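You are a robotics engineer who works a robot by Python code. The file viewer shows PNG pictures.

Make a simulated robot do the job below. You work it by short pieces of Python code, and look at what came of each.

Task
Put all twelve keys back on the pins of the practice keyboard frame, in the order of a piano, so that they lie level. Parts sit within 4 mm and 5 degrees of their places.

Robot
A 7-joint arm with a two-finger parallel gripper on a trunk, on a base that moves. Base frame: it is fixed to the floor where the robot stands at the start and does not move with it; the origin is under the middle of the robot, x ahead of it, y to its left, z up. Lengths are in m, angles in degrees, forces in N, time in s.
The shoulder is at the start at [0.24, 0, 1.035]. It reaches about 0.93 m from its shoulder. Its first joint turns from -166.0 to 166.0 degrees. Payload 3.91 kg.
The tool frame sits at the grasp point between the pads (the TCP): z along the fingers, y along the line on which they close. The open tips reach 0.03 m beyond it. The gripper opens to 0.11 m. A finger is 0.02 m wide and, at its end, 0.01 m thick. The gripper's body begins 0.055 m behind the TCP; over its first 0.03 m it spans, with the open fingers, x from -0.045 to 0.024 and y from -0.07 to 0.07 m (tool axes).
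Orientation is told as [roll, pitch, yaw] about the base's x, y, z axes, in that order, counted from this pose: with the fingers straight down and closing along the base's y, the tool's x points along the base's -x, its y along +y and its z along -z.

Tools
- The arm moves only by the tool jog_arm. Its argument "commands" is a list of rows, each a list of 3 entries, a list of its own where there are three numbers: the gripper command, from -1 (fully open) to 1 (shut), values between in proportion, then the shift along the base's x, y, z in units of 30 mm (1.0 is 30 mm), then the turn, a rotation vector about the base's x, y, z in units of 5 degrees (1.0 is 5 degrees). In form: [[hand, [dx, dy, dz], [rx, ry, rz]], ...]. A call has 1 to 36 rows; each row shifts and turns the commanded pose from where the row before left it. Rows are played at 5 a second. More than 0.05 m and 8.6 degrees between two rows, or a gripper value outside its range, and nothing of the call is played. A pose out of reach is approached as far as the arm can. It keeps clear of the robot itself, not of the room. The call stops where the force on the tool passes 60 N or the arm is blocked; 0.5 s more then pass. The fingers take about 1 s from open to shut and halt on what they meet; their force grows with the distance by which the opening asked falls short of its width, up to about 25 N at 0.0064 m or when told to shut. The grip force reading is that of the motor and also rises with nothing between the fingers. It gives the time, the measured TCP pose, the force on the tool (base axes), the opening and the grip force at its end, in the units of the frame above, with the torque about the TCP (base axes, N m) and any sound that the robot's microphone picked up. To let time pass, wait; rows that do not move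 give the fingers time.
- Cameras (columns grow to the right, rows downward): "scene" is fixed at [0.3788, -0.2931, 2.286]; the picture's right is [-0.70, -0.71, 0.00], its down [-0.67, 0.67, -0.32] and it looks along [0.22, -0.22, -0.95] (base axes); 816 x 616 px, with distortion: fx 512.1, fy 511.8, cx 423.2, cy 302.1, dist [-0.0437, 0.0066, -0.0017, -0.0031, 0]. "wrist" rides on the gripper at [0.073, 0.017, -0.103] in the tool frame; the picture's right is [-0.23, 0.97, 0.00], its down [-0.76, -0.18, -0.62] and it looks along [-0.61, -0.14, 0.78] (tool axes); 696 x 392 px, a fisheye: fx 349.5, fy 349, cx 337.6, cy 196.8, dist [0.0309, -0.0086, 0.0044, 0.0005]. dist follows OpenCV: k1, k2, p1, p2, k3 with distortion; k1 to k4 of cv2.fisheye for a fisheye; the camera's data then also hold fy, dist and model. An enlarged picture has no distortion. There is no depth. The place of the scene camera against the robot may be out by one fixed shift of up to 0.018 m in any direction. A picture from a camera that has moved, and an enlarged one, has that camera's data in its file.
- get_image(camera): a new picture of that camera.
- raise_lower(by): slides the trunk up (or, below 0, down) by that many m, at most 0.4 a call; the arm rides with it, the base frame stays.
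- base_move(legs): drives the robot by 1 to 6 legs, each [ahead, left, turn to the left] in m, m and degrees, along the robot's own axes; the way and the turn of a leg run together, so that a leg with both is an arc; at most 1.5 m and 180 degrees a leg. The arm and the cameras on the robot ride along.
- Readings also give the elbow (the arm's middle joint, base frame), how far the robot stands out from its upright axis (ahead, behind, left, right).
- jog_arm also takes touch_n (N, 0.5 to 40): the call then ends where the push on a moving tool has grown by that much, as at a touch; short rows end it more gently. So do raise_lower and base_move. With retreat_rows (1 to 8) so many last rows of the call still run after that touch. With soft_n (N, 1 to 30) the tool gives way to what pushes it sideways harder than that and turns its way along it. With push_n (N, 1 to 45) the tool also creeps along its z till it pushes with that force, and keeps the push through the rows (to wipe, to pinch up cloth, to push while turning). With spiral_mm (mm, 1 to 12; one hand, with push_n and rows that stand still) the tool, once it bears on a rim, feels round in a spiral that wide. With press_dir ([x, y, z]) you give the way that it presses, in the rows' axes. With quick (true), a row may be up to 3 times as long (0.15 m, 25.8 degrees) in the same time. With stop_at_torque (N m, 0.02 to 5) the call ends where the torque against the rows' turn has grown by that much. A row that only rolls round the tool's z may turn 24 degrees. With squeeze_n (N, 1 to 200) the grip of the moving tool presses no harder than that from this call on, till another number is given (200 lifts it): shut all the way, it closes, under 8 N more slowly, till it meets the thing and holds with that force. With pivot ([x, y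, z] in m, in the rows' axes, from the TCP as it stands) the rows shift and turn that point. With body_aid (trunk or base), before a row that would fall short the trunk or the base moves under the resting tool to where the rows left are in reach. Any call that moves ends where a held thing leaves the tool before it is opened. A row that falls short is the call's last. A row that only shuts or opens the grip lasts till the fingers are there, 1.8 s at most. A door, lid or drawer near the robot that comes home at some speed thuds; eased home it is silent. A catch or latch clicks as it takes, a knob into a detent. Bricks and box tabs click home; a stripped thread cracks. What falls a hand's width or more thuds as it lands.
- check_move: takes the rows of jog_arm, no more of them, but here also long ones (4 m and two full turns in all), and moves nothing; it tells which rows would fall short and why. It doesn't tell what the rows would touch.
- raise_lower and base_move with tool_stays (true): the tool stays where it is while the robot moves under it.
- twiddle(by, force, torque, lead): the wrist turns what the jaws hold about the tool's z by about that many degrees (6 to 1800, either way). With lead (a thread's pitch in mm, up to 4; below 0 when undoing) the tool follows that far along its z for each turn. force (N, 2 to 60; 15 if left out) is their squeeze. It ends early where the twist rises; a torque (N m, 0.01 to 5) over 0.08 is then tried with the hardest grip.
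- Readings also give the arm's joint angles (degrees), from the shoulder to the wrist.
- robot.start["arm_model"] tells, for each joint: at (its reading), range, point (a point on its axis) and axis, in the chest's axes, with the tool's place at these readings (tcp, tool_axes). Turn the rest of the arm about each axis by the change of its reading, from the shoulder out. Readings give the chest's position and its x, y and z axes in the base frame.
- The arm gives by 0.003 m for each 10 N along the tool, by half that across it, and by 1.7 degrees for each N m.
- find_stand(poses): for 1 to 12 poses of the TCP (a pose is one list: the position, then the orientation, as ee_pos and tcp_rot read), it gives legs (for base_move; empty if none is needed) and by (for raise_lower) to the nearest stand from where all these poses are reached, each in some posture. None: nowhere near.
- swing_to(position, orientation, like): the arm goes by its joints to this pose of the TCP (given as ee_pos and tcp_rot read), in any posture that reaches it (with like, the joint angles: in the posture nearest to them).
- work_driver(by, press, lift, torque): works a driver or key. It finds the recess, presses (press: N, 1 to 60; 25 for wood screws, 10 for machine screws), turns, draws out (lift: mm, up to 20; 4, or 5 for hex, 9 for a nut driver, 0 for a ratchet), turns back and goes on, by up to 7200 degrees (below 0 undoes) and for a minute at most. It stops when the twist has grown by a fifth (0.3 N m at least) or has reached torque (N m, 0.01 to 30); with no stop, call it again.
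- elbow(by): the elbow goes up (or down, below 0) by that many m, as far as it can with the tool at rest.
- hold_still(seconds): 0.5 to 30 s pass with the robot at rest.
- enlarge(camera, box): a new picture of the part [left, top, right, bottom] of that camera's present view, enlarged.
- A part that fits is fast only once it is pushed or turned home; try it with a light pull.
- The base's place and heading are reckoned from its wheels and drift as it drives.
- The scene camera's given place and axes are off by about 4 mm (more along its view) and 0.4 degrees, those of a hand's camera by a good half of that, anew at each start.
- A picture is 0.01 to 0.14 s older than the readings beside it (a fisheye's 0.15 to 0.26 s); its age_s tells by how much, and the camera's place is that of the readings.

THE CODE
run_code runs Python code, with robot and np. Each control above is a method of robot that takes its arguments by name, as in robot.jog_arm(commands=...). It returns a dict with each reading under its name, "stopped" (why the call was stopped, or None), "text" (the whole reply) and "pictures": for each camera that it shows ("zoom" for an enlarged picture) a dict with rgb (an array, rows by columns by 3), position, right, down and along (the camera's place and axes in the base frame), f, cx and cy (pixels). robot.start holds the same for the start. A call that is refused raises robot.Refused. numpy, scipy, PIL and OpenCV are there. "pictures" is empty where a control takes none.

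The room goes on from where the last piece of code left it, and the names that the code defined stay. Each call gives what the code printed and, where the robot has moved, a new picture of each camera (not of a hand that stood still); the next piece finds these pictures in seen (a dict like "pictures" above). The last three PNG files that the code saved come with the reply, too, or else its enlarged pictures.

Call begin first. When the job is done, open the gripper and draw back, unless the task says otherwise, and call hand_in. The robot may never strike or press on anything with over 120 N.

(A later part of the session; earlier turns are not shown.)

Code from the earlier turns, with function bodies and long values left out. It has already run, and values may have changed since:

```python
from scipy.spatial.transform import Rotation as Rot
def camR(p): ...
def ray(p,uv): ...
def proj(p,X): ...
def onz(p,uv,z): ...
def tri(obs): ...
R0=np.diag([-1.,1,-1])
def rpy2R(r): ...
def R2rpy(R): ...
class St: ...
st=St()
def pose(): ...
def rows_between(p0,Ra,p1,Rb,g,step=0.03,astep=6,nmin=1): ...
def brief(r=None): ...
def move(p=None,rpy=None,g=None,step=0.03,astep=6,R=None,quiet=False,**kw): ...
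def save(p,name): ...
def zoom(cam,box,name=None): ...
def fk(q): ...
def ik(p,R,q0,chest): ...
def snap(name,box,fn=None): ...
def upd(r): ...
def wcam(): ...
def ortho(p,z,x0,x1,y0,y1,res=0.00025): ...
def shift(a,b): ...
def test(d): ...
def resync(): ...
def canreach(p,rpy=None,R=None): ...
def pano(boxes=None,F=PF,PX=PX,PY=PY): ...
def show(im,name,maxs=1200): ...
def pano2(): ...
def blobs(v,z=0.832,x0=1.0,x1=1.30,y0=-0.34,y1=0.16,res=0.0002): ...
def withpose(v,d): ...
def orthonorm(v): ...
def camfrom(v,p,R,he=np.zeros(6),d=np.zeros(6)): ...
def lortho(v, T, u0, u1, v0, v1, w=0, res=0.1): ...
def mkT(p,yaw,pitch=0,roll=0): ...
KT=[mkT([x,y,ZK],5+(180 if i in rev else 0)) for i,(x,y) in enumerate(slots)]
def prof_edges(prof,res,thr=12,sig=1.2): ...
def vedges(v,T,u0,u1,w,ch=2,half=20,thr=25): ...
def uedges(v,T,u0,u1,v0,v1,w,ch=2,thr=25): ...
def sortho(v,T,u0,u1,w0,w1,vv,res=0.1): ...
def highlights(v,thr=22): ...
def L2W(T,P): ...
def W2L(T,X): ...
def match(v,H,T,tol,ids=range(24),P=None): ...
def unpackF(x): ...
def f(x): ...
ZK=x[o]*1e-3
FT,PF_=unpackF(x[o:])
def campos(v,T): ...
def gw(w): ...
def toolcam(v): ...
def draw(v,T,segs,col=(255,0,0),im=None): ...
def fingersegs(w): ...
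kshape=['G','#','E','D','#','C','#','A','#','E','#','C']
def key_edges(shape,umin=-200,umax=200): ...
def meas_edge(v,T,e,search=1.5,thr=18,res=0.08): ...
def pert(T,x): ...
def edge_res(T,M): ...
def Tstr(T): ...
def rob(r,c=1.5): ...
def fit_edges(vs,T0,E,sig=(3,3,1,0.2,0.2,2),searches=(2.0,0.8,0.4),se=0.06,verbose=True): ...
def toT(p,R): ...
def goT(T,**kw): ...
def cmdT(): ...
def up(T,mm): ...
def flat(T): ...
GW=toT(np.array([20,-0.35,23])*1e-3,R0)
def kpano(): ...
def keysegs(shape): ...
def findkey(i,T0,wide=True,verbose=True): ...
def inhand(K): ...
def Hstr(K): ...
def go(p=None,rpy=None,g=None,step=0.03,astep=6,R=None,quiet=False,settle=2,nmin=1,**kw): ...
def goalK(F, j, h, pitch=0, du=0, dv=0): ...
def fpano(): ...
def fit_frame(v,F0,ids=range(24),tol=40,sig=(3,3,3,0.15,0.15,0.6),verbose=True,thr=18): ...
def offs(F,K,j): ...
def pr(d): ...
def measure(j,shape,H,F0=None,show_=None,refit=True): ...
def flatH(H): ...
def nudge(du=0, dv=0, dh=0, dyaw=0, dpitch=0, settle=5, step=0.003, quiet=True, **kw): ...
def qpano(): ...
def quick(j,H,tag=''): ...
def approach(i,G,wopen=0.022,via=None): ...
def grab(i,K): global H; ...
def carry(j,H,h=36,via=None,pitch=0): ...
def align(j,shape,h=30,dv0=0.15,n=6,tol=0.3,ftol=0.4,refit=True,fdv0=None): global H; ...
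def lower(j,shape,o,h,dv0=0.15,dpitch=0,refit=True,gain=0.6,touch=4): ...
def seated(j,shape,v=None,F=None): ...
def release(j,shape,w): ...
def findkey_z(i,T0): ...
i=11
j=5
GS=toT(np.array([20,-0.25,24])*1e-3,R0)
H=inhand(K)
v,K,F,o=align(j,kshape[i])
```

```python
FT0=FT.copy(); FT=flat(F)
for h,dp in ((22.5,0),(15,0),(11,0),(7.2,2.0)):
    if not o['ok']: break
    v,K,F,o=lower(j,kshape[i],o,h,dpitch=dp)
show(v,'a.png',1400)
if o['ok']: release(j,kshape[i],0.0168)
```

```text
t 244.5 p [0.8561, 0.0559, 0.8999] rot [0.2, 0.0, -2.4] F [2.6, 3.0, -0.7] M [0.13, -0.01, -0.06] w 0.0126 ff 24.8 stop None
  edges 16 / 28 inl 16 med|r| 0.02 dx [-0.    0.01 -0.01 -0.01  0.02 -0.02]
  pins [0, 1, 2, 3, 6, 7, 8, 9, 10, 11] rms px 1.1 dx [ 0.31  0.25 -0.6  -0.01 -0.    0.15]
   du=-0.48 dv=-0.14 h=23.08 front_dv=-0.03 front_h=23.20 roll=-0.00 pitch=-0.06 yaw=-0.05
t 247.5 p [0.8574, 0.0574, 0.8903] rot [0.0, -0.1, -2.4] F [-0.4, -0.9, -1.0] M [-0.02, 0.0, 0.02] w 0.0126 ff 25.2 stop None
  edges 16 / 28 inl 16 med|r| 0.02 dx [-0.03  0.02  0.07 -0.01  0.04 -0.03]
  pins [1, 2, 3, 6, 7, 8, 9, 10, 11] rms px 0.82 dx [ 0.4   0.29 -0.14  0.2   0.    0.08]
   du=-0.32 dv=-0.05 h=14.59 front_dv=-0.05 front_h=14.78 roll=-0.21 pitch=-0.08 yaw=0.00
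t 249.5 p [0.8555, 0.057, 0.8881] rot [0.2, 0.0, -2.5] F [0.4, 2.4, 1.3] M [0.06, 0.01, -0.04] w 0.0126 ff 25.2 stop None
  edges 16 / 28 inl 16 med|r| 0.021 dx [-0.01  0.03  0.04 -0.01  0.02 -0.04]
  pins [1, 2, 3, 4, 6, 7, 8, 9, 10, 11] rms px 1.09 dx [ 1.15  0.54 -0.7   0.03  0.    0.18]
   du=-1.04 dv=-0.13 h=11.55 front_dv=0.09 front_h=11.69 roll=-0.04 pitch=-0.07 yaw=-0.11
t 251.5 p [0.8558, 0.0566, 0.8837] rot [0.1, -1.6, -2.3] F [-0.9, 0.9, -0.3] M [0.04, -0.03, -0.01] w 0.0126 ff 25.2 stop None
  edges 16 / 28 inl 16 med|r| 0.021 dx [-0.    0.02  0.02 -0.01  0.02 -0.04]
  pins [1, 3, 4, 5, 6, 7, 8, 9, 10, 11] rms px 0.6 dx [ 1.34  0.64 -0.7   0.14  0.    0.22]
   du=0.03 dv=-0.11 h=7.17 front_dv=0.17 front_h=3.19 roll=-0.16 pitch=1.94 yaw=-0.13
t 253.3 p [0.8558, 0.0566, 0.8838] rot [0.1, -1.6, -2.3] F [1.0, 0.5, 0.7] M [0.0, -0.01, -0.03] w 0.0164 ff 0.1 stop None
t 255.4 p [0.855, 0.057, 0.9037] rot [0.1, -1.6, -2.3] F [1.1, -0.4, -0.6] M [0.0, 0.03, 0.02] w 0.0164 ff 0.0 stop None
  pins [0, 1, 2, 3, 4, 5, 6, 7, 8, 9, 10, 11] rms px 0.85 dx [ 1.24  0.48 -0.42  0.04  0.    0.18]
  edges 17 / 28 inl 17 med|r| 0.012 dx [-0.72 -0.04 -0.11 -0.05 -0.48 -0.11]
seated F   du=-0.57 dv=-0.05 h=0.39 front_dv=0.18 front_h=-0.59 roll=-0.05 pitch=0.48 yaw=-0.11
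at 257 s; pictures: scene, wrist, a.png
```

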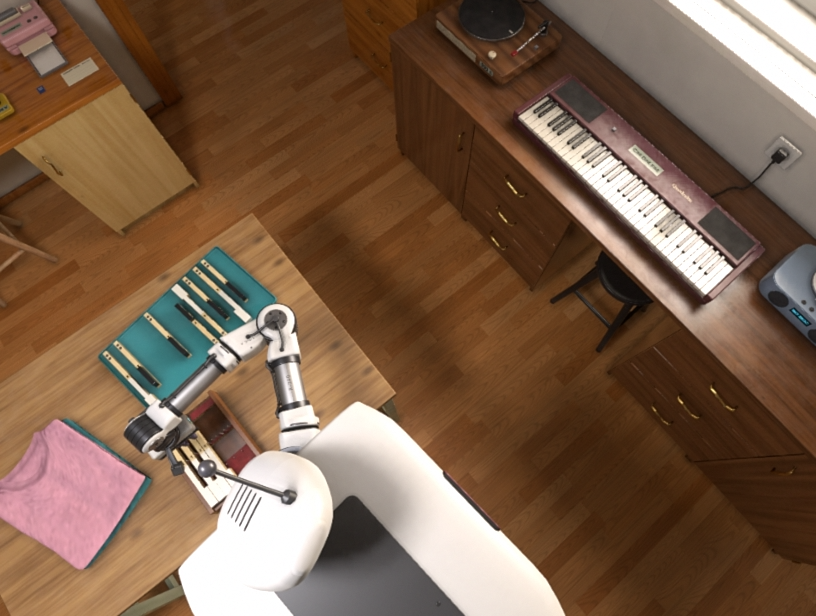

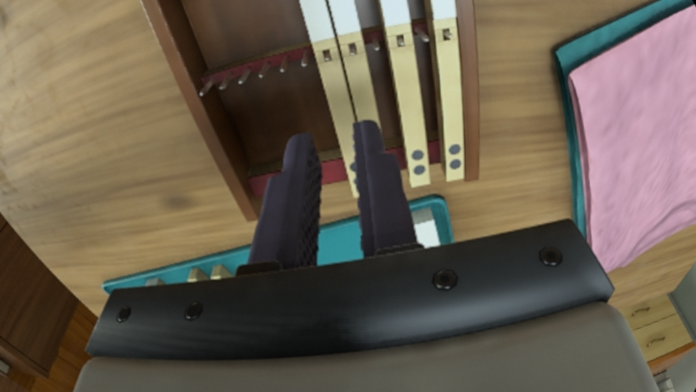

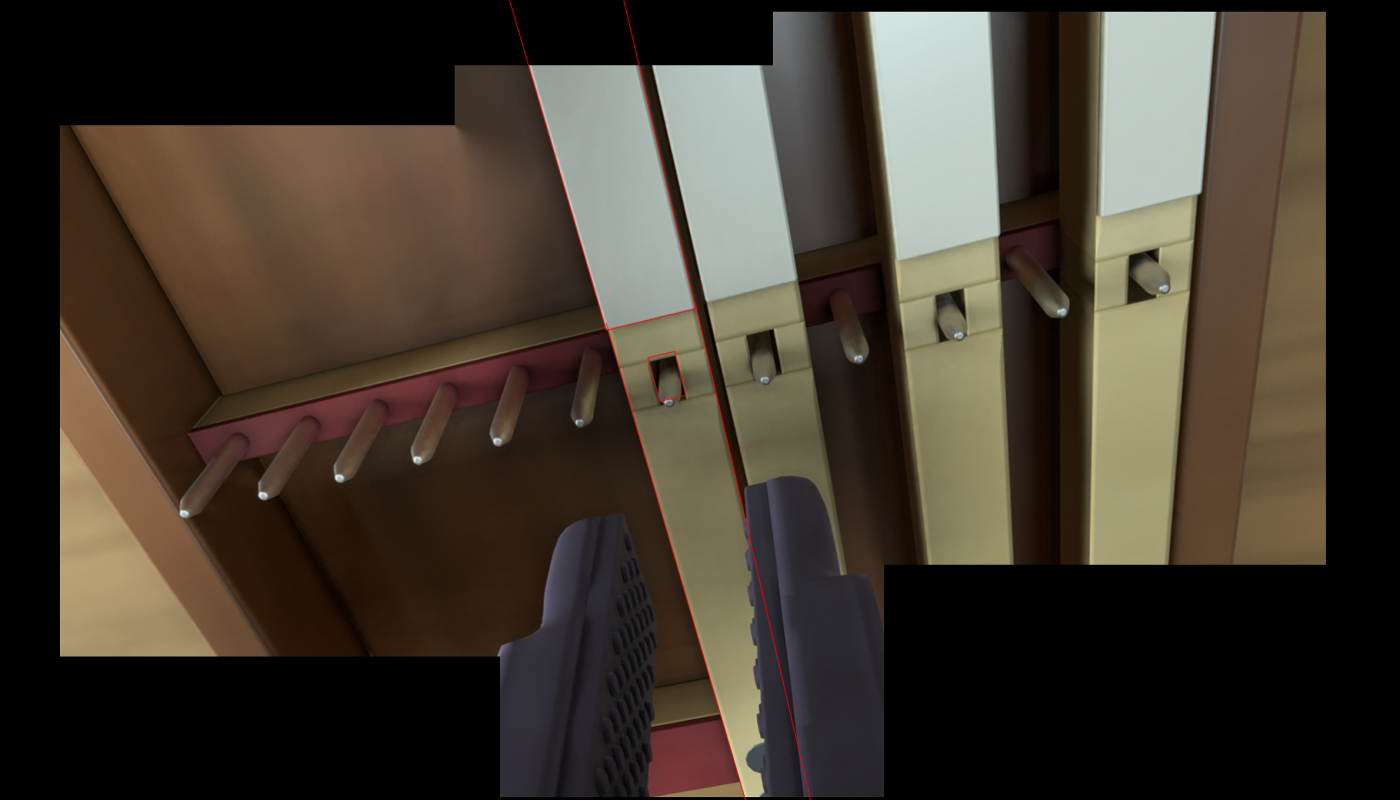

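```python
FT=flat(FT); FT[:3,3]+=np.array([0.0008,0.0003,-0.0004])
i=0;j=7
K=approach(i,GS,wopen=0.019)
```

```text
t 261.5 p [1.1815, 0.1125, 0.86] rot [0.0, 0.0, 4.8] F [0.4, -0.6, -0.1] M [-0.02, 0.01, 0.0] w 0.0185 ff 0.1 stop None
[6.2, 84.3, -85.4, 52.2, 82.7, -90.1, 40.9]
  edges 18 / 28 inl 17 med|r| 0.022 dx [-0.48 -1.42  2.27 -0.02 -0.05 -0.09]
tcp in key [20.51  1.19 39.71] rpy [0.02 0.05 0.09]
t 263.9 p [1.1806, 0.1114, 0.8446] rot [0.0, 0.0, 4.8] F [-0.5, 0.0, -0.2] M [0.03, 0.02, -0.01] w 0.0185 ff 0.0 stop None
  edges 18 / 28 inl 17 med|r| 0.016 dx [ 0.26 -1.13  1.84 -0.03 -0.02 -0.12]
tcp in key [19.74  0.91 22.15] rpy [0.03 0.02 0.12]
  edges 19 / 28 inl 18 med|r| 0.014 dx [-0.1  -0.37 -0.05 -0.01 -0.05 -0.11]
tcp in key [20.12  0.15 24.03] rpy [0.01 0.05 0.11]
at 265 s; pictures: scene, wrist, a.png
```

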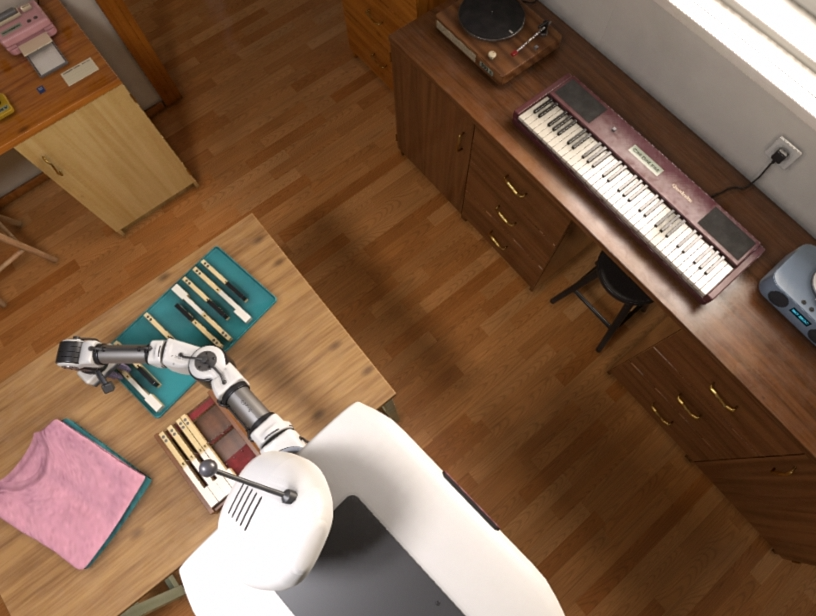

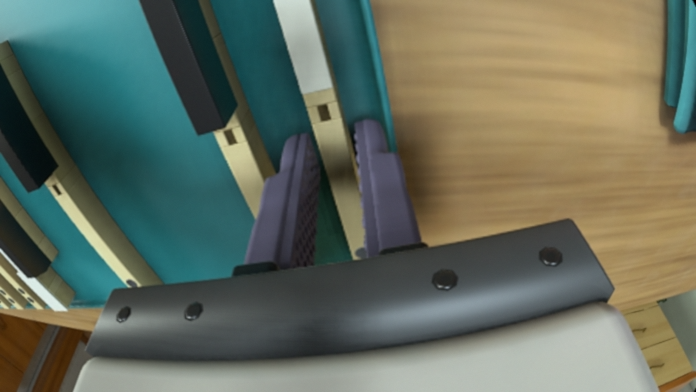

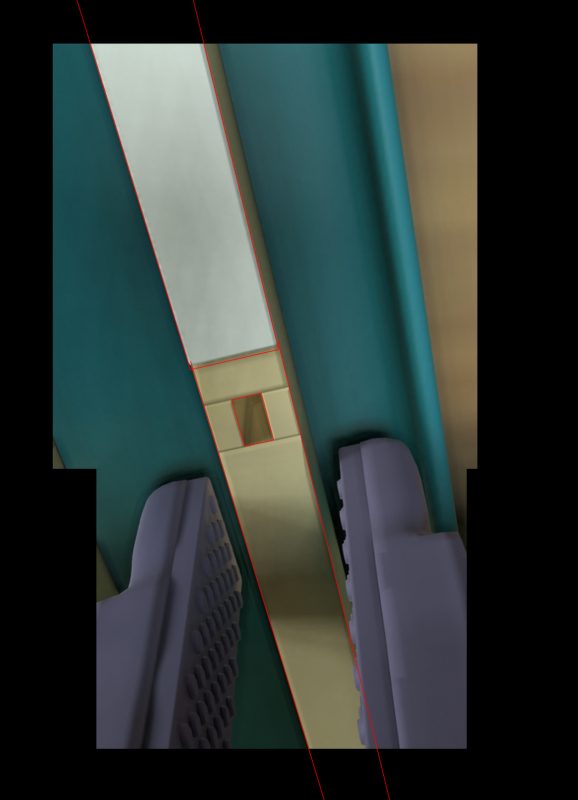

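```python
def refitH(shape):
    global H
    v=fpano(); K,M=fit_edges([v],cmdT()@H,key_edges(shape,-70,45),searches=(2,0.8,0.4),sig=(2,2,2,0.1,0.3,0.5)); print(Hstr(K)); H=inhand(K)
def insert(j,shape,steps,wopen):
    global o,v,K,F
    refitH(shape)
    v,K,F,o=align(j,shape,dv0=0.25)
    for h,dp in steps:
        if not o['ok']: break
        v,K,F,o=lower(j,shape,o,h,dpitch=dp,dv0=0.25)
    show(v,'a.png',1400)
    if o['ok']: release(j,shape,wopen)
    else: print('HALTED')
H=grab(i,K); carry(j,H)
insert(j,kshape[i],((22.5,0),(15,0),(9,0),(2,0)),0.015)
```

```text
t 267.0 p [1.1799, 0.1113, 0.8464] rot [-0.1, 0.0, 4.9] F [-0.6, 0.1, -0.1] M [-0.01, -0.04, 0.01] w 0.0111 ff 25.2 stop None
t 268.7 p [1.1816, 0.1096, 0.8568] rot [0.0, 0.0, 4.8] F [1.4, -0.8, -0.8] M [0.02, -0.02, -0.05] w 0.0111 ff 25.4 stop None
  edges 17 / 28 inl 16 med|r| 0.014 dx [ 0.02  0.36 -0.08 -0.02 -0.01  0.06]
tcp in key [20.1  -0.24 24.11] rpy [0.03 0.06 0.05]
t 275.2 p [0.8557, 0.0293, 0.9119] rot [0.1, 0.1, -2.6] F [-0.4, -1.3, 0.3] M [-0.04, -0.06, 0.01] w 0.0111 ff 25.4 stop None
[41.9, 85.6, -87.0, 134.6, 89.0, -95.2, 95.1]
  edges 16 / 28 inl 16 med|r| 0.017 dx [ 0.07 -0.01  0.05 -0.    0.    0.01]
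tcp in key [20.03 -0.24 24.05] rpy [0.03 0.06 0.04]
  edges 16 / 28 inl 16 med|r| 0.019 dx [ 0. -0. -0. -0.  0. -0.]
  pins [1, 2, 3, 4, 5, 6, 9, 10, 11] rms px 0.8 dx [ 0.17  1.25  0.71 -0.13 -0.    0.13]
   du=-0.15 dv=-1.28 h=35.29 front_dv=-1.04 front_h=35.29 roll=0.12 pitch=-0.00 yaw=-0.12
  edges 16 / 28 inl 16 med|r| 0.019 dx [ 0.01 -0.   -0.02 -0.   -0.   -0.  ]
  pins [1, 2, 3, 4, 5, 6, 8, 9, 10, 11] rms px 1.19 dx [ 0.53  1.08  0.7  -0.24 -0.    0.18]
   du=-0.37 dv=0.42 h=29.96 front_dv=0.52 front_h=29.96 roll=0.23 pitch=0.00 yaw=-0.05
t 280.2 p [0.8552, 0.0319, 0.9002] rot [0.1, 0.0, -2.5] F [0.1, -0.5, -0.4] M [0.03, -0.02, -0.07] w 0.0111 ff 25.3 stop None
  edges 16 / 28 inl 16 med|r| 0.015 dx [ 0.03 -0.01 -0.06 -0.   -0.01  0.  ]
  pins [1, 2, 3, 4, 5, 6, 8, 9, 10, 11] rms px 1.14 dx [ 0.51  0.95 -0.84 -0.25 -0.    0.18]
   du=-0.32 dv=0.47 h=23.99 front_dv=0.56 front_h=23.96 roll=0.24 pitch=0.01 yaw=-0.05
t 283.2 p [0.8556, 0.03, 0.8905] rot [0.1, 0.0, -2.5] F [-0.5, 0.3, 0.3] M [-0.03, 0.04, -0.01] w 0.0111 ff 25.2 stop None
  edges 16 / 28 inl 16 med|r| 0.015 dx [ 0.06 -0.03 -0.15 -0.   -0.03  0.02]
  pins [1, 2, 3, 4, 5, 6, 7, 8, 9, 10, 11] rms px 1.57 dx [-0.06  0.71  0.19 -0.2  -0.    0.2 ]
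   du=0.28 dv=0.59 h=13.90 front_dv=0.71 front_h=13.82 roll=0.20 pitch=0.03 yaw=-0.06
t 285.4 p [0.8558, 0.0314, 0.8865] rot [0.1, 0.0, -2.5] F [0.2, 0.9, -1.1] M [0.0, 0.02, 0.03] w 0.0111 ff 24.9 stop None
  edges 16 / 28 inl 16 med|r| 0.011 dx [ 0.07 -0.03 -0.16 -0.   -0.04  0.02]
  pins [3, 4, 5, 6, 7, 8, 9, 10, 11] rms px 0.88 dx [-0.36  0.42  0.8   0.11  0.    0.31]
   du=0.55 dv=0.60 h=8.50 front_dv=0.94 front_h=8.42 roll=-0.12 pitch=0.04 yaw=-0.17
t 288.0 p [0.8557, 0.0303, 0.8802] rot [0.1, 0.0, -2.5] F [-0.2, -0.2, -0.6] M [0.0, 0.01, 0.04] w 0.0111 ff 24.9 stop None
  edges 16 / 28 inl 15 med|r| 0.019 dx [ 0.1  -0.04 -0.2  -0.   -0.07  0.03]
  pins [3, 4, 5, 6, 7, 8, 9, 10, 11] rms px 0.83 dx [-0.67  0.27  0.35  0.19  0.    0.3 ]
   du=0.57 dv=0.49 h=2.44 front_dv=0.77 front_h=2.31 roll=-0.20 pitch=0.07 yaw=-0.14
t 289.6 p [0.8557, 0.0303, 0.8802] rot [0.1, 0.0, -2.5] F [0.8, 0.0, 0.0] M [0.05, 0.01, 0.0] w 0.015 ff 0.1 stop None
t 291.7 p [0.8573, 0.032, 0.8983] rot [0.1, 0.0, -2.5] F [-0.1, -0.4, 0.1] M [-0.01, 0.05, -0.01] w 0.015 ff 0.0 stop None
  pins [1, 2, 3, 4, 5, 6, 7, 8, 9, 10, 11] rms px 1.01 dx [-0.05 -0.05  0.96 -0.13 -0.    0.18]
  edges 17 / 28 inl 17 med|r| 0.013 dx [ 0.42  0.52  0.21 -0.04 -0.45  0.15]
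seated G   du=0.56 dv=0.51 h=0.71 front_dv=0.19 front_h=-0.21 roll=-0.04 pitch=0.45 yaw=0.15
at 293 s; pictures: scene, wrist, a.png
```

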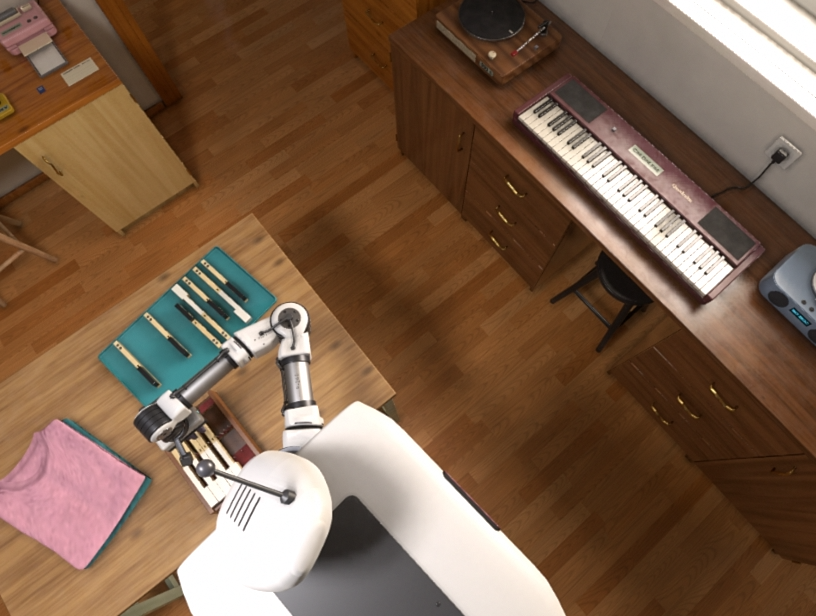

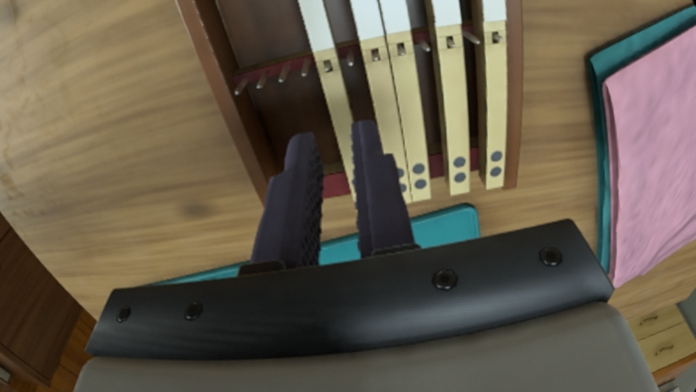

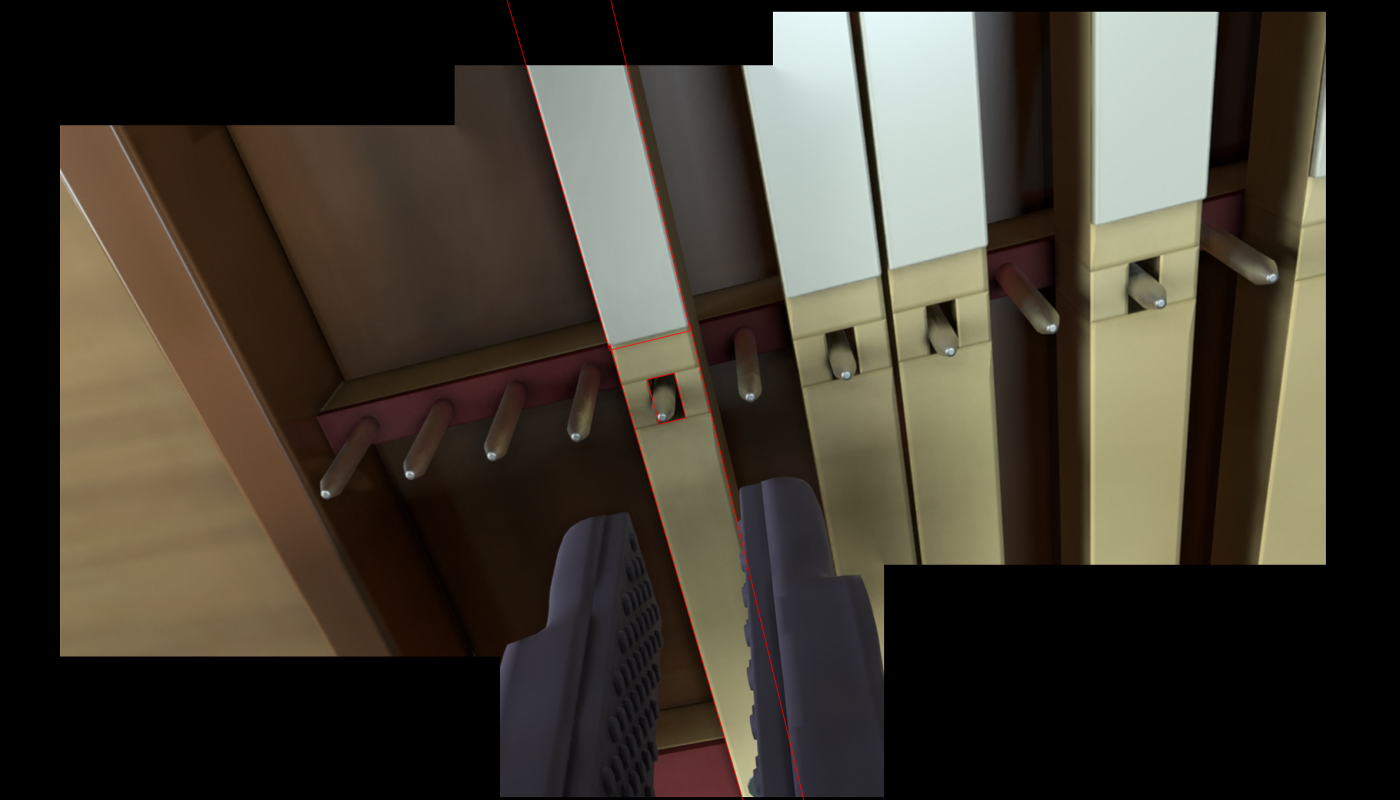

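```python
def approach_rev(i,G,via,wopen=0.021,dz=0.0012):
    T0=flat(KT[i]); T0[:3,3]+=np.array([-0.001,-0.002,0]); T0[2,3]=ZK+dz; Tg=T0@G
    for T in via: 
        r=goT(T,g=gw(wopen),quiet=True,settle=0); assert not r['stopped']
    Th=up(Tg,60); c=canreach(Th[:3,3],R=Th[:3,:3]); assert 'every' in c,c
    r=goT(Th,quiet=True); assert not r['stopped']
    c=canreach(Tg[:3,3],R=Tg[:3,:3]); assert 'every' in c,c
    r=goT(up(Tg,18),step=0.015,settle=5); assert not r['stopped']; print(r['joint angles'])
    v=kpano(); K,M=fit_edges([v],T0,key_edges(kshape[i],-70,45),searches=(4.5,2,0.8,0.4),sig=(3,3,0.15,0.1,0.1,0.5)); print(Hstr(K))
    show(draw(v,K,keysegs(kshape[i])),'a.png',1000)
    return K
i=7;j=9
K=approach_rev(i,GW,[toT([1.0,-0.04,0.95],rpy2R([0,0,80])),toT([1.11,-0.14,0.93],rpy2R([0,0,160]))])
```

```text
t 302.5 p [1.1328, -0.1658, 0.8618] rot [-0.3, 0.1, -175.4] F [0.8, 0.9, -0.2] M [0.02, -0.02, -0.01] w 0.0211 ff 0.0 stop None
[45.5, 81.6, -86.8, 81.4, 81.3, -91.7, -149.0]
  edges 18 / 28 inl 13 med|r| 0.104 dx [ 0.33  0.78 -0.03  0.   -0.02 -0.11]
tcp in key [19.69 -1.09 41.03] rpy [-0.    0.02  0.11]
at 303 s; pictures: scene, wrist, a.png
```

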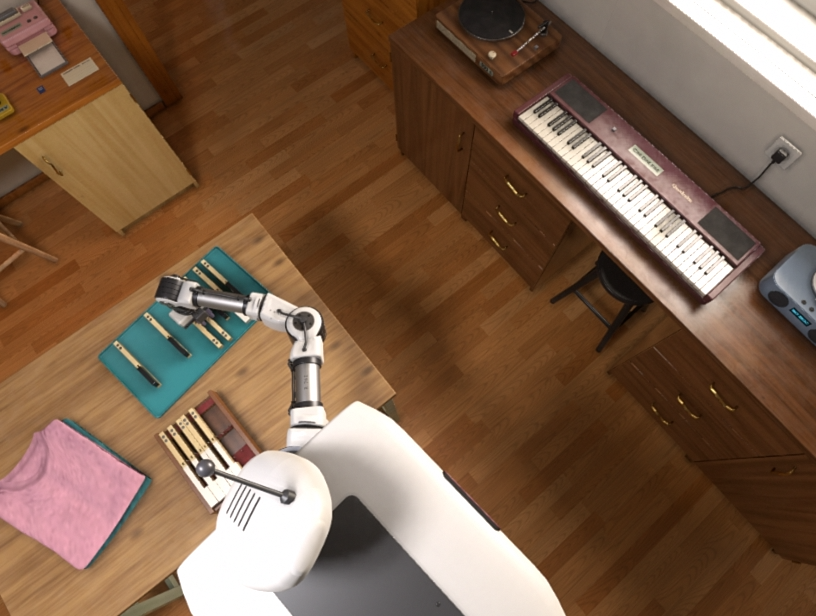

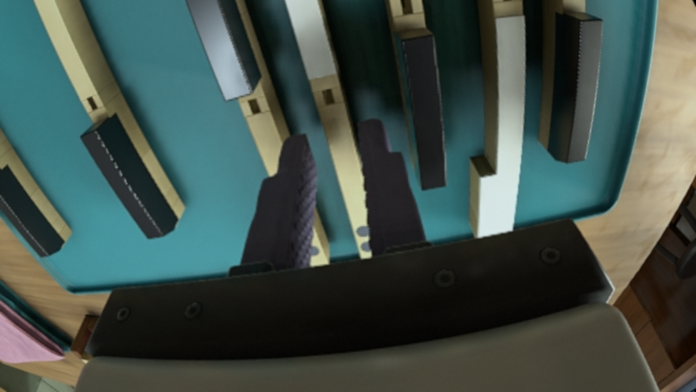

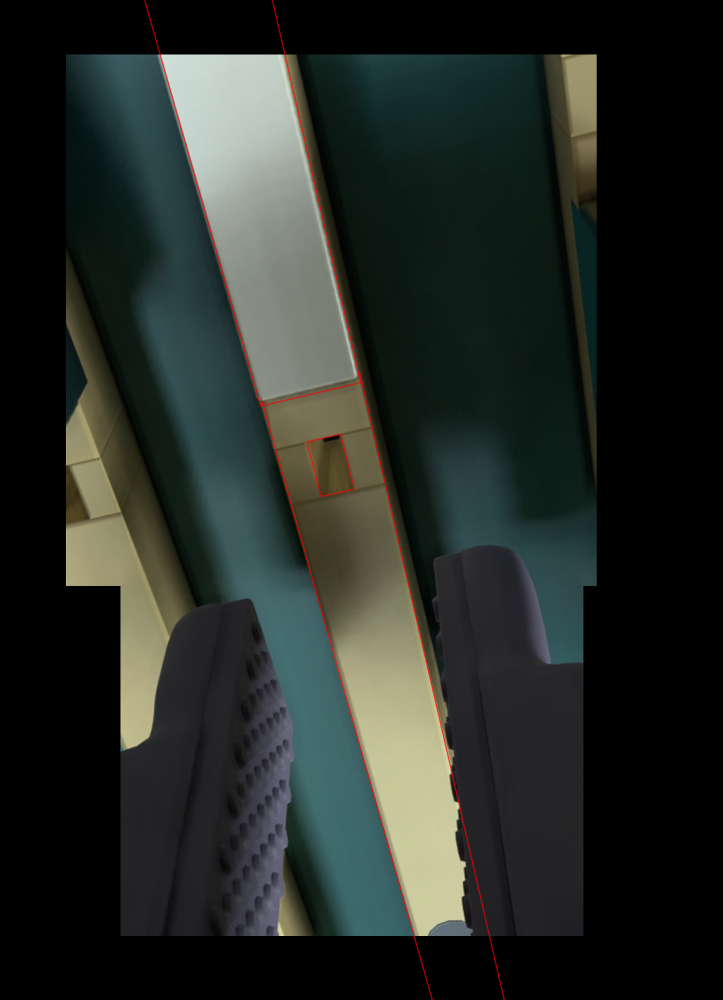

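```python
def grab_rev(i,K,G):
    global H
    K0=flat(K)
    r=goT(K0@G,step=0.003,settle=5,touch_n=5); assert not r['stopped']
    v,K,M=findkey_z(i,K0)
    G_=np.linalg.inv(K)@cmdT(); assert abs(G_[1,3]-G[1,3])<0.0014
    r=go(g=1.0,settle=5); assert not r['stopped']
    Gh=G.copy(); Gh[0,3]=G_[0,3]; Gh[1,3]=-0.00022; H=np.linalg.inv(Gh)
    r=goT(up(cmdT(),12),step=0.004,settle=4)
    assert st.r['finger_force']>15 and 0.009<st.r['gripper_width']<0.015
    return H
H=grab_rev(i,K,GW)
carry(j,H,via=[toT([1.08,-0.12,0.96],rpy2R([0,0,130])),toT([1.0,-0.04,0.96],rpy2R([0,0,40]))])
insert(j,kshape[i],((22.5,0),(15,0),(9,0),(2,0)),0.015)
```

```text
t 305.1 p [1.1344, -0.1654, 0.8439] rot [-0.3, 0.1, -175.4] F [0.5, 0.1, 0.1] M [0.0, 0.01, 0.0] w 0.0211 ff 0.1 stop None
  edges 18 / 28 inl 13 med|r| 0.033 dx [ 0.27  1.05 -0.02  0.   -0.02  0.05]
tcp in key [19.74 -1.41 23.01] rpy [-0.    0.02 -0.05]
t 306.9 p [1.1344, -0.1653, 0.8439] rot [-0.3, 0.1, -175.4] F [0.4, -0.3, -0.7] M [0.02, 0.0, 0.0] w 0.011 ff 25.1 stop None
t 308.6 p [1.1348, -0.1633, 0.8557] rot [-0.2, 0.1, -175.4] F [0.3, 0.4, -0.8] M [-0.02, 0.03, 0.01] w 0.011 ff 25.1 stop None
t 320.8 p [0.8557, 0.0033, 0.912] rot [0.3, 0.2, -2.5] F [0.3, -0.2, -0.3] M [-0.01, -0.01, 0.0] w 0.011 ff 25.2 stop None
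[47.0, 84.5, -87.8, 136.3, 88.0, -95.3, 91.6]
  edges 16 / 28 inl 16 med|r| 0.014 dx [ 0.02 -0.05  0.09 -0.   -0.03 -0.03]
tcp in key [19.73 -0.16 22.9 ] rpy [0.   0.03 0.03]
  edges 16 / 28 inl 16 med|r| 0.015 dx [-0.    0.    0.01 -0.   -0.03  0.01]
  pins [3, 4, 5, 6, 7, 8, 11] rms px 0.64 dx [-1.62  1.    0.57 -0.17 -0.    0.11]
   du=1.56 dv=-1.08 h=35.38 front_dv=-0.80 front_h=35.27 roll=0.17 pitch=0.05 yaw=-0.14
  edges 16 / 28 inl 16 med|r| 0.016 dx [-0.01  0.    0.02 -0.   -0.03  0.  ]
  pins [3, 4, 5, 6, 7, 8, 10, 11] rms px 0.74 dx [-1.77  0.66  0.24 -0.22 -0.    0.23]
   du=0.05 dv=0.61 h=30.31 front_dv=0.87 front_h=30.21 roll=0.22 pitch=0.05 yaw=-0.13
  edges 16 / 28 inl 16 med|r| 0.015 dx [-0.    0.    0.01 -0.   -0.03  0.  ]
  pins [3, 4, 5, 6, 7, 8, 10, 11] rms px 0.79 dx [-1.33  1.1   0.39 -0.24 -0.    0.3 ]
   du=-0.49 dv=-0.07 h=29.82 front_dv=0.15 front_h=29.72 roll=0.24 pitch=0.05 yaw=-0.11
  edges 16 / 28 inl 16 med|r| 0.015 dx [-0.    0.01  0.01 -0.   -0.03  0.  ]
  pins [3, 4, 5, 6, 7, 8, 10, 11] rms px 0.73 dx [-1.19  1.1   0.96 -0.23 -0.    0.11]
   du=-0.12 dv=0.16 h=29.44 front_dv=-0.18 front_h=29.33 roll=0.22 pitch=0.06 yaw=0.16
  edges 16 / 28 inl 16 med|r| 0.015 dx [-0.01  0.01  0.02 -0.   -0.03 -0.  ]
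  pins [3, 4, 5, 6, 7, 8, 10, 11] rms px 0.77 dx [-1.32  1.04  0.88 -0.23 -0.    0.27]
   du=-0.04 dv=0.28 h=30.09 front_dv=0.51 front_h=29.99 roll=0.22 pitch=0.05 yaw=-0.11
t 331.8 p [0.8534, 0.0035, 0.8996] rot [0.0, -0.2, -2.6] F [-1.4, -1.6, -0.3] M [-0.03, 0.03, 0.03] w 0.011 ff 25.2 stop None
  edges 17 / 28 inl 17 med|r| 0.012 dx [ 0.01 -0.01 -0.02 -0.   -0.03  0.01]
  pins [3, 4, 5, 6, 7, 8, 10, 11] rms px 0.84 dx [-1.24  0.61 -0.73 -0.17 -0.    0.21]
   du=-0.05 dv=0.72 h=24.11 front_dv=0.80 front_h=23.99 roll=0.17 pitch=0.06 yaw=-0.04
t 335.0 p [0.8549, 0.0042, 0.8899] rot [0.1, -0.2, -2.6] F [-0.7, -0.3, -0.1] M [-0.01, 0.03, -0.01] w 0.011 ff 25.1 stop None
  edges 17 / 28 inl 17 med|r| 0.01 dx [ 0.04 -0.01 -0.09 -0.   -0.05  0.03]
  pins [3, 4, 5, 6, 7, 8, 10, 11] rms px 1.17 dx [-1.89  0.61 -1.1  -0.18 -0.    0.31]
   du=0.54 dv=0.45 h=15.31 front_dv=0.72 front_h=15.16 roll=0.17 pitch=0.08 yaw=-0.13
time_s: 336.1
ee_pos: [0.8551, 0.0069, 0.8894]
tcp_rot: [0.1, -0.2, -2.6]
contact_force: [-0.5, 0.3, -1.6]
moment: [-0.03, 0.01, 0.04]
gripper_width: 0.011
finger_force: 25.3
joint angles: [46.9, 82.8, -91.2, 136.4, 84.1, -94.3, 91.9]
elbow: [0.8161, -0.3548, 1.0693]
joints allow a turn about the tool's z of: [80.0, -260.0]
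trunk travel left (down, up): [-0.631, 0.051]
robot x, y, heading: [0.3065, -0.1187, 0.0]
stands out: [0.599, 0.34, 0.34, 0.34]
chest position: [0.4465, -0.1177, 1.1173]
chest axes: [[1.0, 0.0015, -0.0001], [-0.0015, 1.0, 0.0], [0.0001, 0.0, 1.0]]
stopped in row 3: the force on the tool changed by as much as was asked; the commanded pose now lies on the row's line, as far along as the tool got
t 336.1 p [0.8551, 0.0069, 0.8894] rot [0.1, -0.2, -2.6] F [-0.5, 0.3, -1.6] M [-0.03, 0.01, 0.04] w 0.011 ff 25.3 stop stopped in row 3: the force on the tool changed by as much as was asked; the commanded pose now lies on the row's line, as far along as the tool got
  edges 17 / 28 inl 17 med|r| 0.015 dx [ 0.04 -0.02 -0.08 -0.   -0.05  0.03]
  pins [8] rms px 0.01 dx [-0.68 -1.66 -0.13  0.   -0.   -0.02]
   du=1.54 dv=7.95 h=11.66 front_dv=8.11 front_h=11.09 roll=0.09 pitch=0.28 yaw=-0.08
HALTED
at 336 s; pictures: scene, wrist, a.png
```

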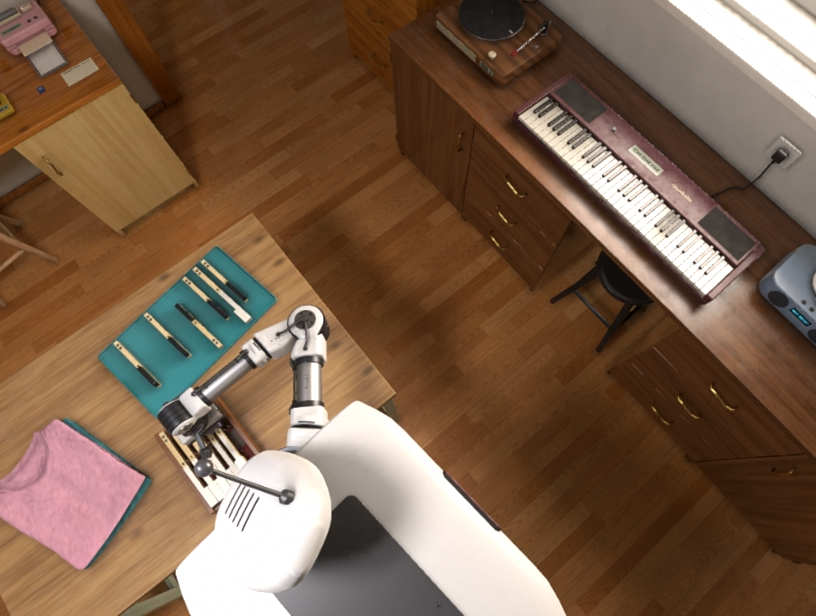

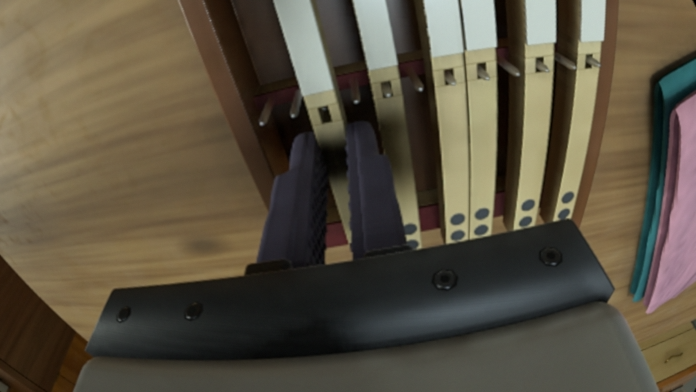

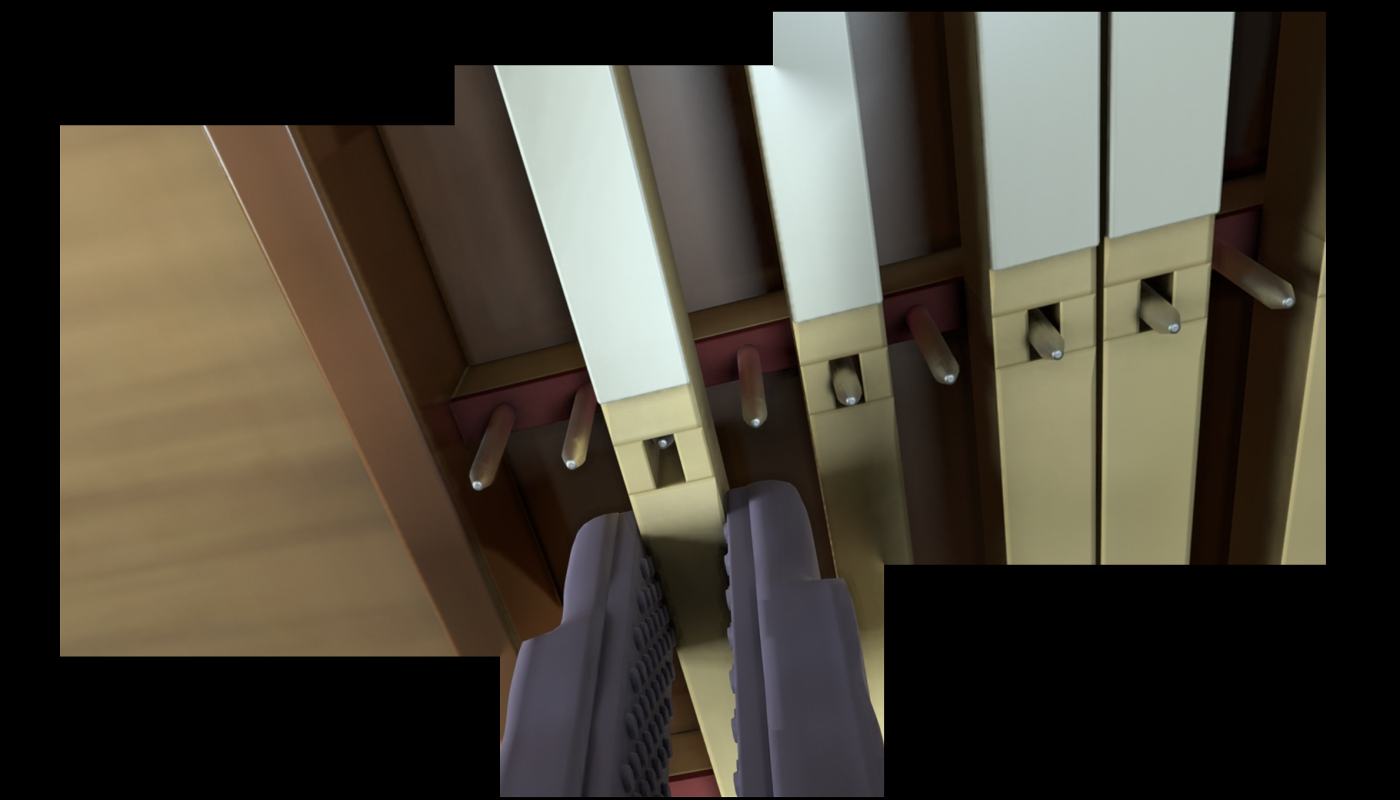

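```python
F,m=fit_frame(v,FT,tol=75); pr(offs(F,K,j)); print(Tstr(F),Tstr(FT),Tstr(FT0))
upd(robot.hold_still(seconds=1.0)); brief()
print(np.round(np.array(st.log[-12:])*[1e3,1e3,1e3,1,1,1],2))
```

```text
pins [3, 4, 5, 6, 7, 8, 10, 11] rms px 1.02 dx [ 0.35  5.78 -1.77 -0.14  0.   -0.02]
   du=0.52 dv=0.54 h=13.18 front_dv=0.69 front_h=12.61 roll=0.23 pitch=0.28 yaw=-0.07
[837.21  55.85 861.04] rpy [-0.14 -0.   -2.53] [836.61  50.09 862.81] rpy [ 0.    0.   -2.51] [838.73  51.6  861.29] rpy [ 0.    0.   -2.26]
t 337.1 p [0.8551, 0.0069, 0.8894] rot [0.1, -0.2, -2.6] F [-0.9, -0.8, -0.2] M [-0.03, 0.01, 0.01] w 0.011 ff 25.4 stop None
[[-0.1   4.23 -4.11  0.31  0.19 -0.09]
 [ 1.5   2.63 -1.81  0.31  0.19  0.01]
 [ 1.48  2.3  -3.23  0.1  -0.   -0.13]
 [ 1.09  3.38 -4.03  0.1   0.1  -0.23]
 [ 1.12  3.32 -3.93  0.    0.1  -0.22]
 [ 2.74  2.   -3.23  0.1  -0.   -0.32]
 [ 2.77  1.78 -3.5   0.1  -0.   -0.29]
 [ 2.78  2.06 -3.8   0.1  -0.    0.01]
 [ 2.69  1.76 -3.46  0.2  -0.11 -0.18]
 [ 2.8   2.14 -3.66  0.09 -0.2  -0.28]
 [ 0.3   1.34 -1.67 -0.01 -0.2  -0.28]
 [ 1.81  2.31 -2.26  0.09 -0.2  -0.28]]
at 337 s; pictures: scene, wrist
```

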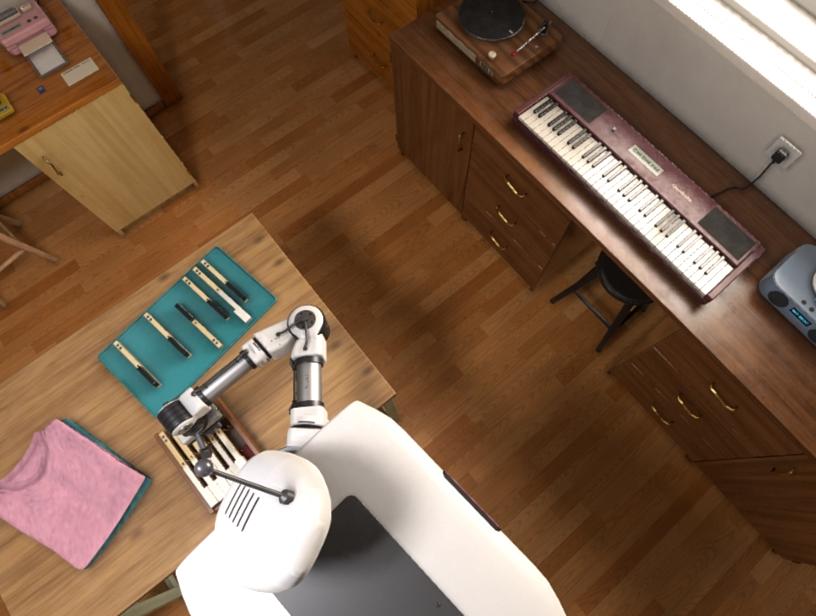

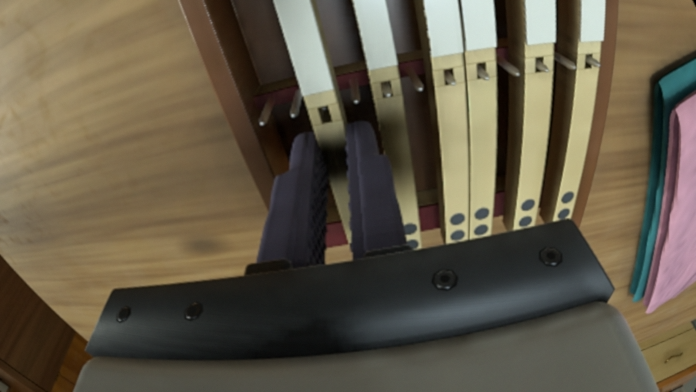

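```python
off=np.array(st.log[-1]); a,b=pose()
Kin=np.linalg.inv(cmdT())@K; Fin=np.linalg.inv(cmdT())@F
st.cp=a-off[:3]; st.cR=Rot.from_rotvec(-off[3:],degrees=True).as_matrix()@b
FT=flat(cmdT()@Fin); print(Tstr(FT),R2rpy(st.cR))
def go(p=None,rpy=None,g=None,step=0.03,astep=6,R=None,quiet=False,settle=2,nmin=1,**kw):
    if g is not None: st.g=g
    p1=st.cp.copy() if p is None else np.array(p,float)
    Rb=R if R is not None else (st.cR if rpy is None else rpy2R(rpy))
    a0,_=pose()
    rows=rows_between(st.cp,st.cR,p1,Rb,st.g,step,astep,nmin)+[[float(st.g),[0,0,0],[0,0,0]]]*settle
    while rows:
        r=upd(robot.jog_arm(commands=rows[:36],**kw)); rows=rows[36:]
        if r['stopped']: break
    if r['stopped']:
        if "row's line" in r['stopped']:
            d=p1-st.cp; fr=float(np.clip((pose()[0]-a0)@d/max(d@d,1e-12),0,1))
            rv=Rot.from_matrix(Rb@st.cR.T).as_rotvec(); st.cR=Rot.from_rotvec(rv*fr).as_matrix()@st.cR; st.cp=st.cp+fr*d
        else: resync()
    else:
        st.cp,st.cR=p1,Rb
        a,b=pose(); st.log.append(np.r_[a-p1,Rot.from_matrix(b@Rb.T).as_rotvec(degrees=True)])
        if np.linalg.norm(a-p1)>0.009 or np.linalg.norm(st.log[-1][3:])>1.2: print('!! pose differs from command',st.log[-1])
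    for l in r['text'].split('\n'):
        if any(w in l.lower() for w in ('sound','heard','thud','click','microphone')): print('SOUND:',l)
    if not quiet or r['stopped']: brief()
    return r
_ff=fit_frame
def fit_frame(v,F0,tol=55,**k): return _ff(v,F0,tol=tol,**k)
v,K,F,o=measure(j,kshape[i],H); o['ok']=1
for h,dp in ((9,0),(2,0)):
    if not o['ok']: break
    v,K,F,o=lower(j,kshape[i],o,h,dpitch=dp,dv0=0.25,touch=5)
show(v,'a.png',1400)
if o['ok']: release(j,kshape[i],0.015)
```

```text
[835.07  53.4  863.3 ] rpy [ 0.    0.   -2.25] [ 0.      0.     -2.3219]
  edges 17 / 28 inl 17 med|r| 0.014 dx [ 0.04 -0.02 -0.09 -0.   -0.05  0.03]
  pins [3, 4, 5, 6, 7, 8, 10, 11] rms px 1.17 dx [-0.02 -0.03 -0.09 -0.16 -0.    0.01]
   du=0.49 dv=0.56 h=13.33 front_dv=0.73 front_h=13.17 roll=0.15 pitch=0.08 yaw=-0.08
t 339.3 p [0.8527, 0.0048, 0.8862] rot [0.0, -0.2, -2.6] F [0.5, -2.9, 0.2] M [-0.07, 0.0, 0.1] w 0.011 ff 24.8 stop None
  edges 17 / 28 inl 17 med|r| 0.013 dx [ 0.03 -0.03 -0.08 -0.   -0.05  0.05]
  pins [3, 5, 6, 7, 8, 10, 11] rms px 0.77 dx [ 0.48 -0.29 -0.95 -0.06  0.   -0.03]
   du=-0.28 dv=0.60 h=9.94 front_dv=0.65 front_h=9.79 roll=0.06 pitch=0.07 yaw=-0.03
t 342.1 p [0.8535, 0.0047, 0.8761] rot [0.1, -0.2, -2.6] F [-0.5, 0.5, -0.5] M [-0.01, -0.02, 0.04] w 0.011 ff 25.1 stop None
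  edges 17 / 28 inl 16 med|r| 0.012 dx [ 0.05 -0.04 -0.16 -0.   -0.05  0.08]
  pins [5, 6, 8, 9, 10, 11] rms px 0.87 dx [ 0.67 -0.42 -0.26  0.07  0.    0.11]
   du=-0.57 dv=0.46 h=1.36 front_dv=0.73 front_h=1.20 roll=-0.08 pitch=0.07 yaw=-0.13
t 343.7 p [0.8535, 0.0047, 0.8761] rot [0.1, -0.2, -2.6] F [0.0, 0.2, -0.4] M [0.01, 0.03, 0.0] w 0.015 ff 0.0 stop None
t 345.8 p [0.8535, 0.0049, 0.8969] rot [0.1, -0.2, -2.6] F [-0.3, -0.3, -0.5] M [-0.03, 0.03, 0.01] w 0.015 ff 0.1 stop None
  pins [3, 4, 5, 6, 7, 8, 9, 10, 11] rms px 0.7 dx [ 1.65 -0.26 -0.26 -0.05 -0.    0.06]
  edges 19 / 28 inl 19 med|r| 0.011 dx [-0.68  0.56  0.01 -0.06 -0.19 -0.02]
seated A   du=-0.62 dv=0.54 h=0.51 front_dv=0.58 front_h=0.12 roll=-0.06 pitch=0.19 yaw=-0.02
at 347 s; pictures: scene, wrist, a.png
```

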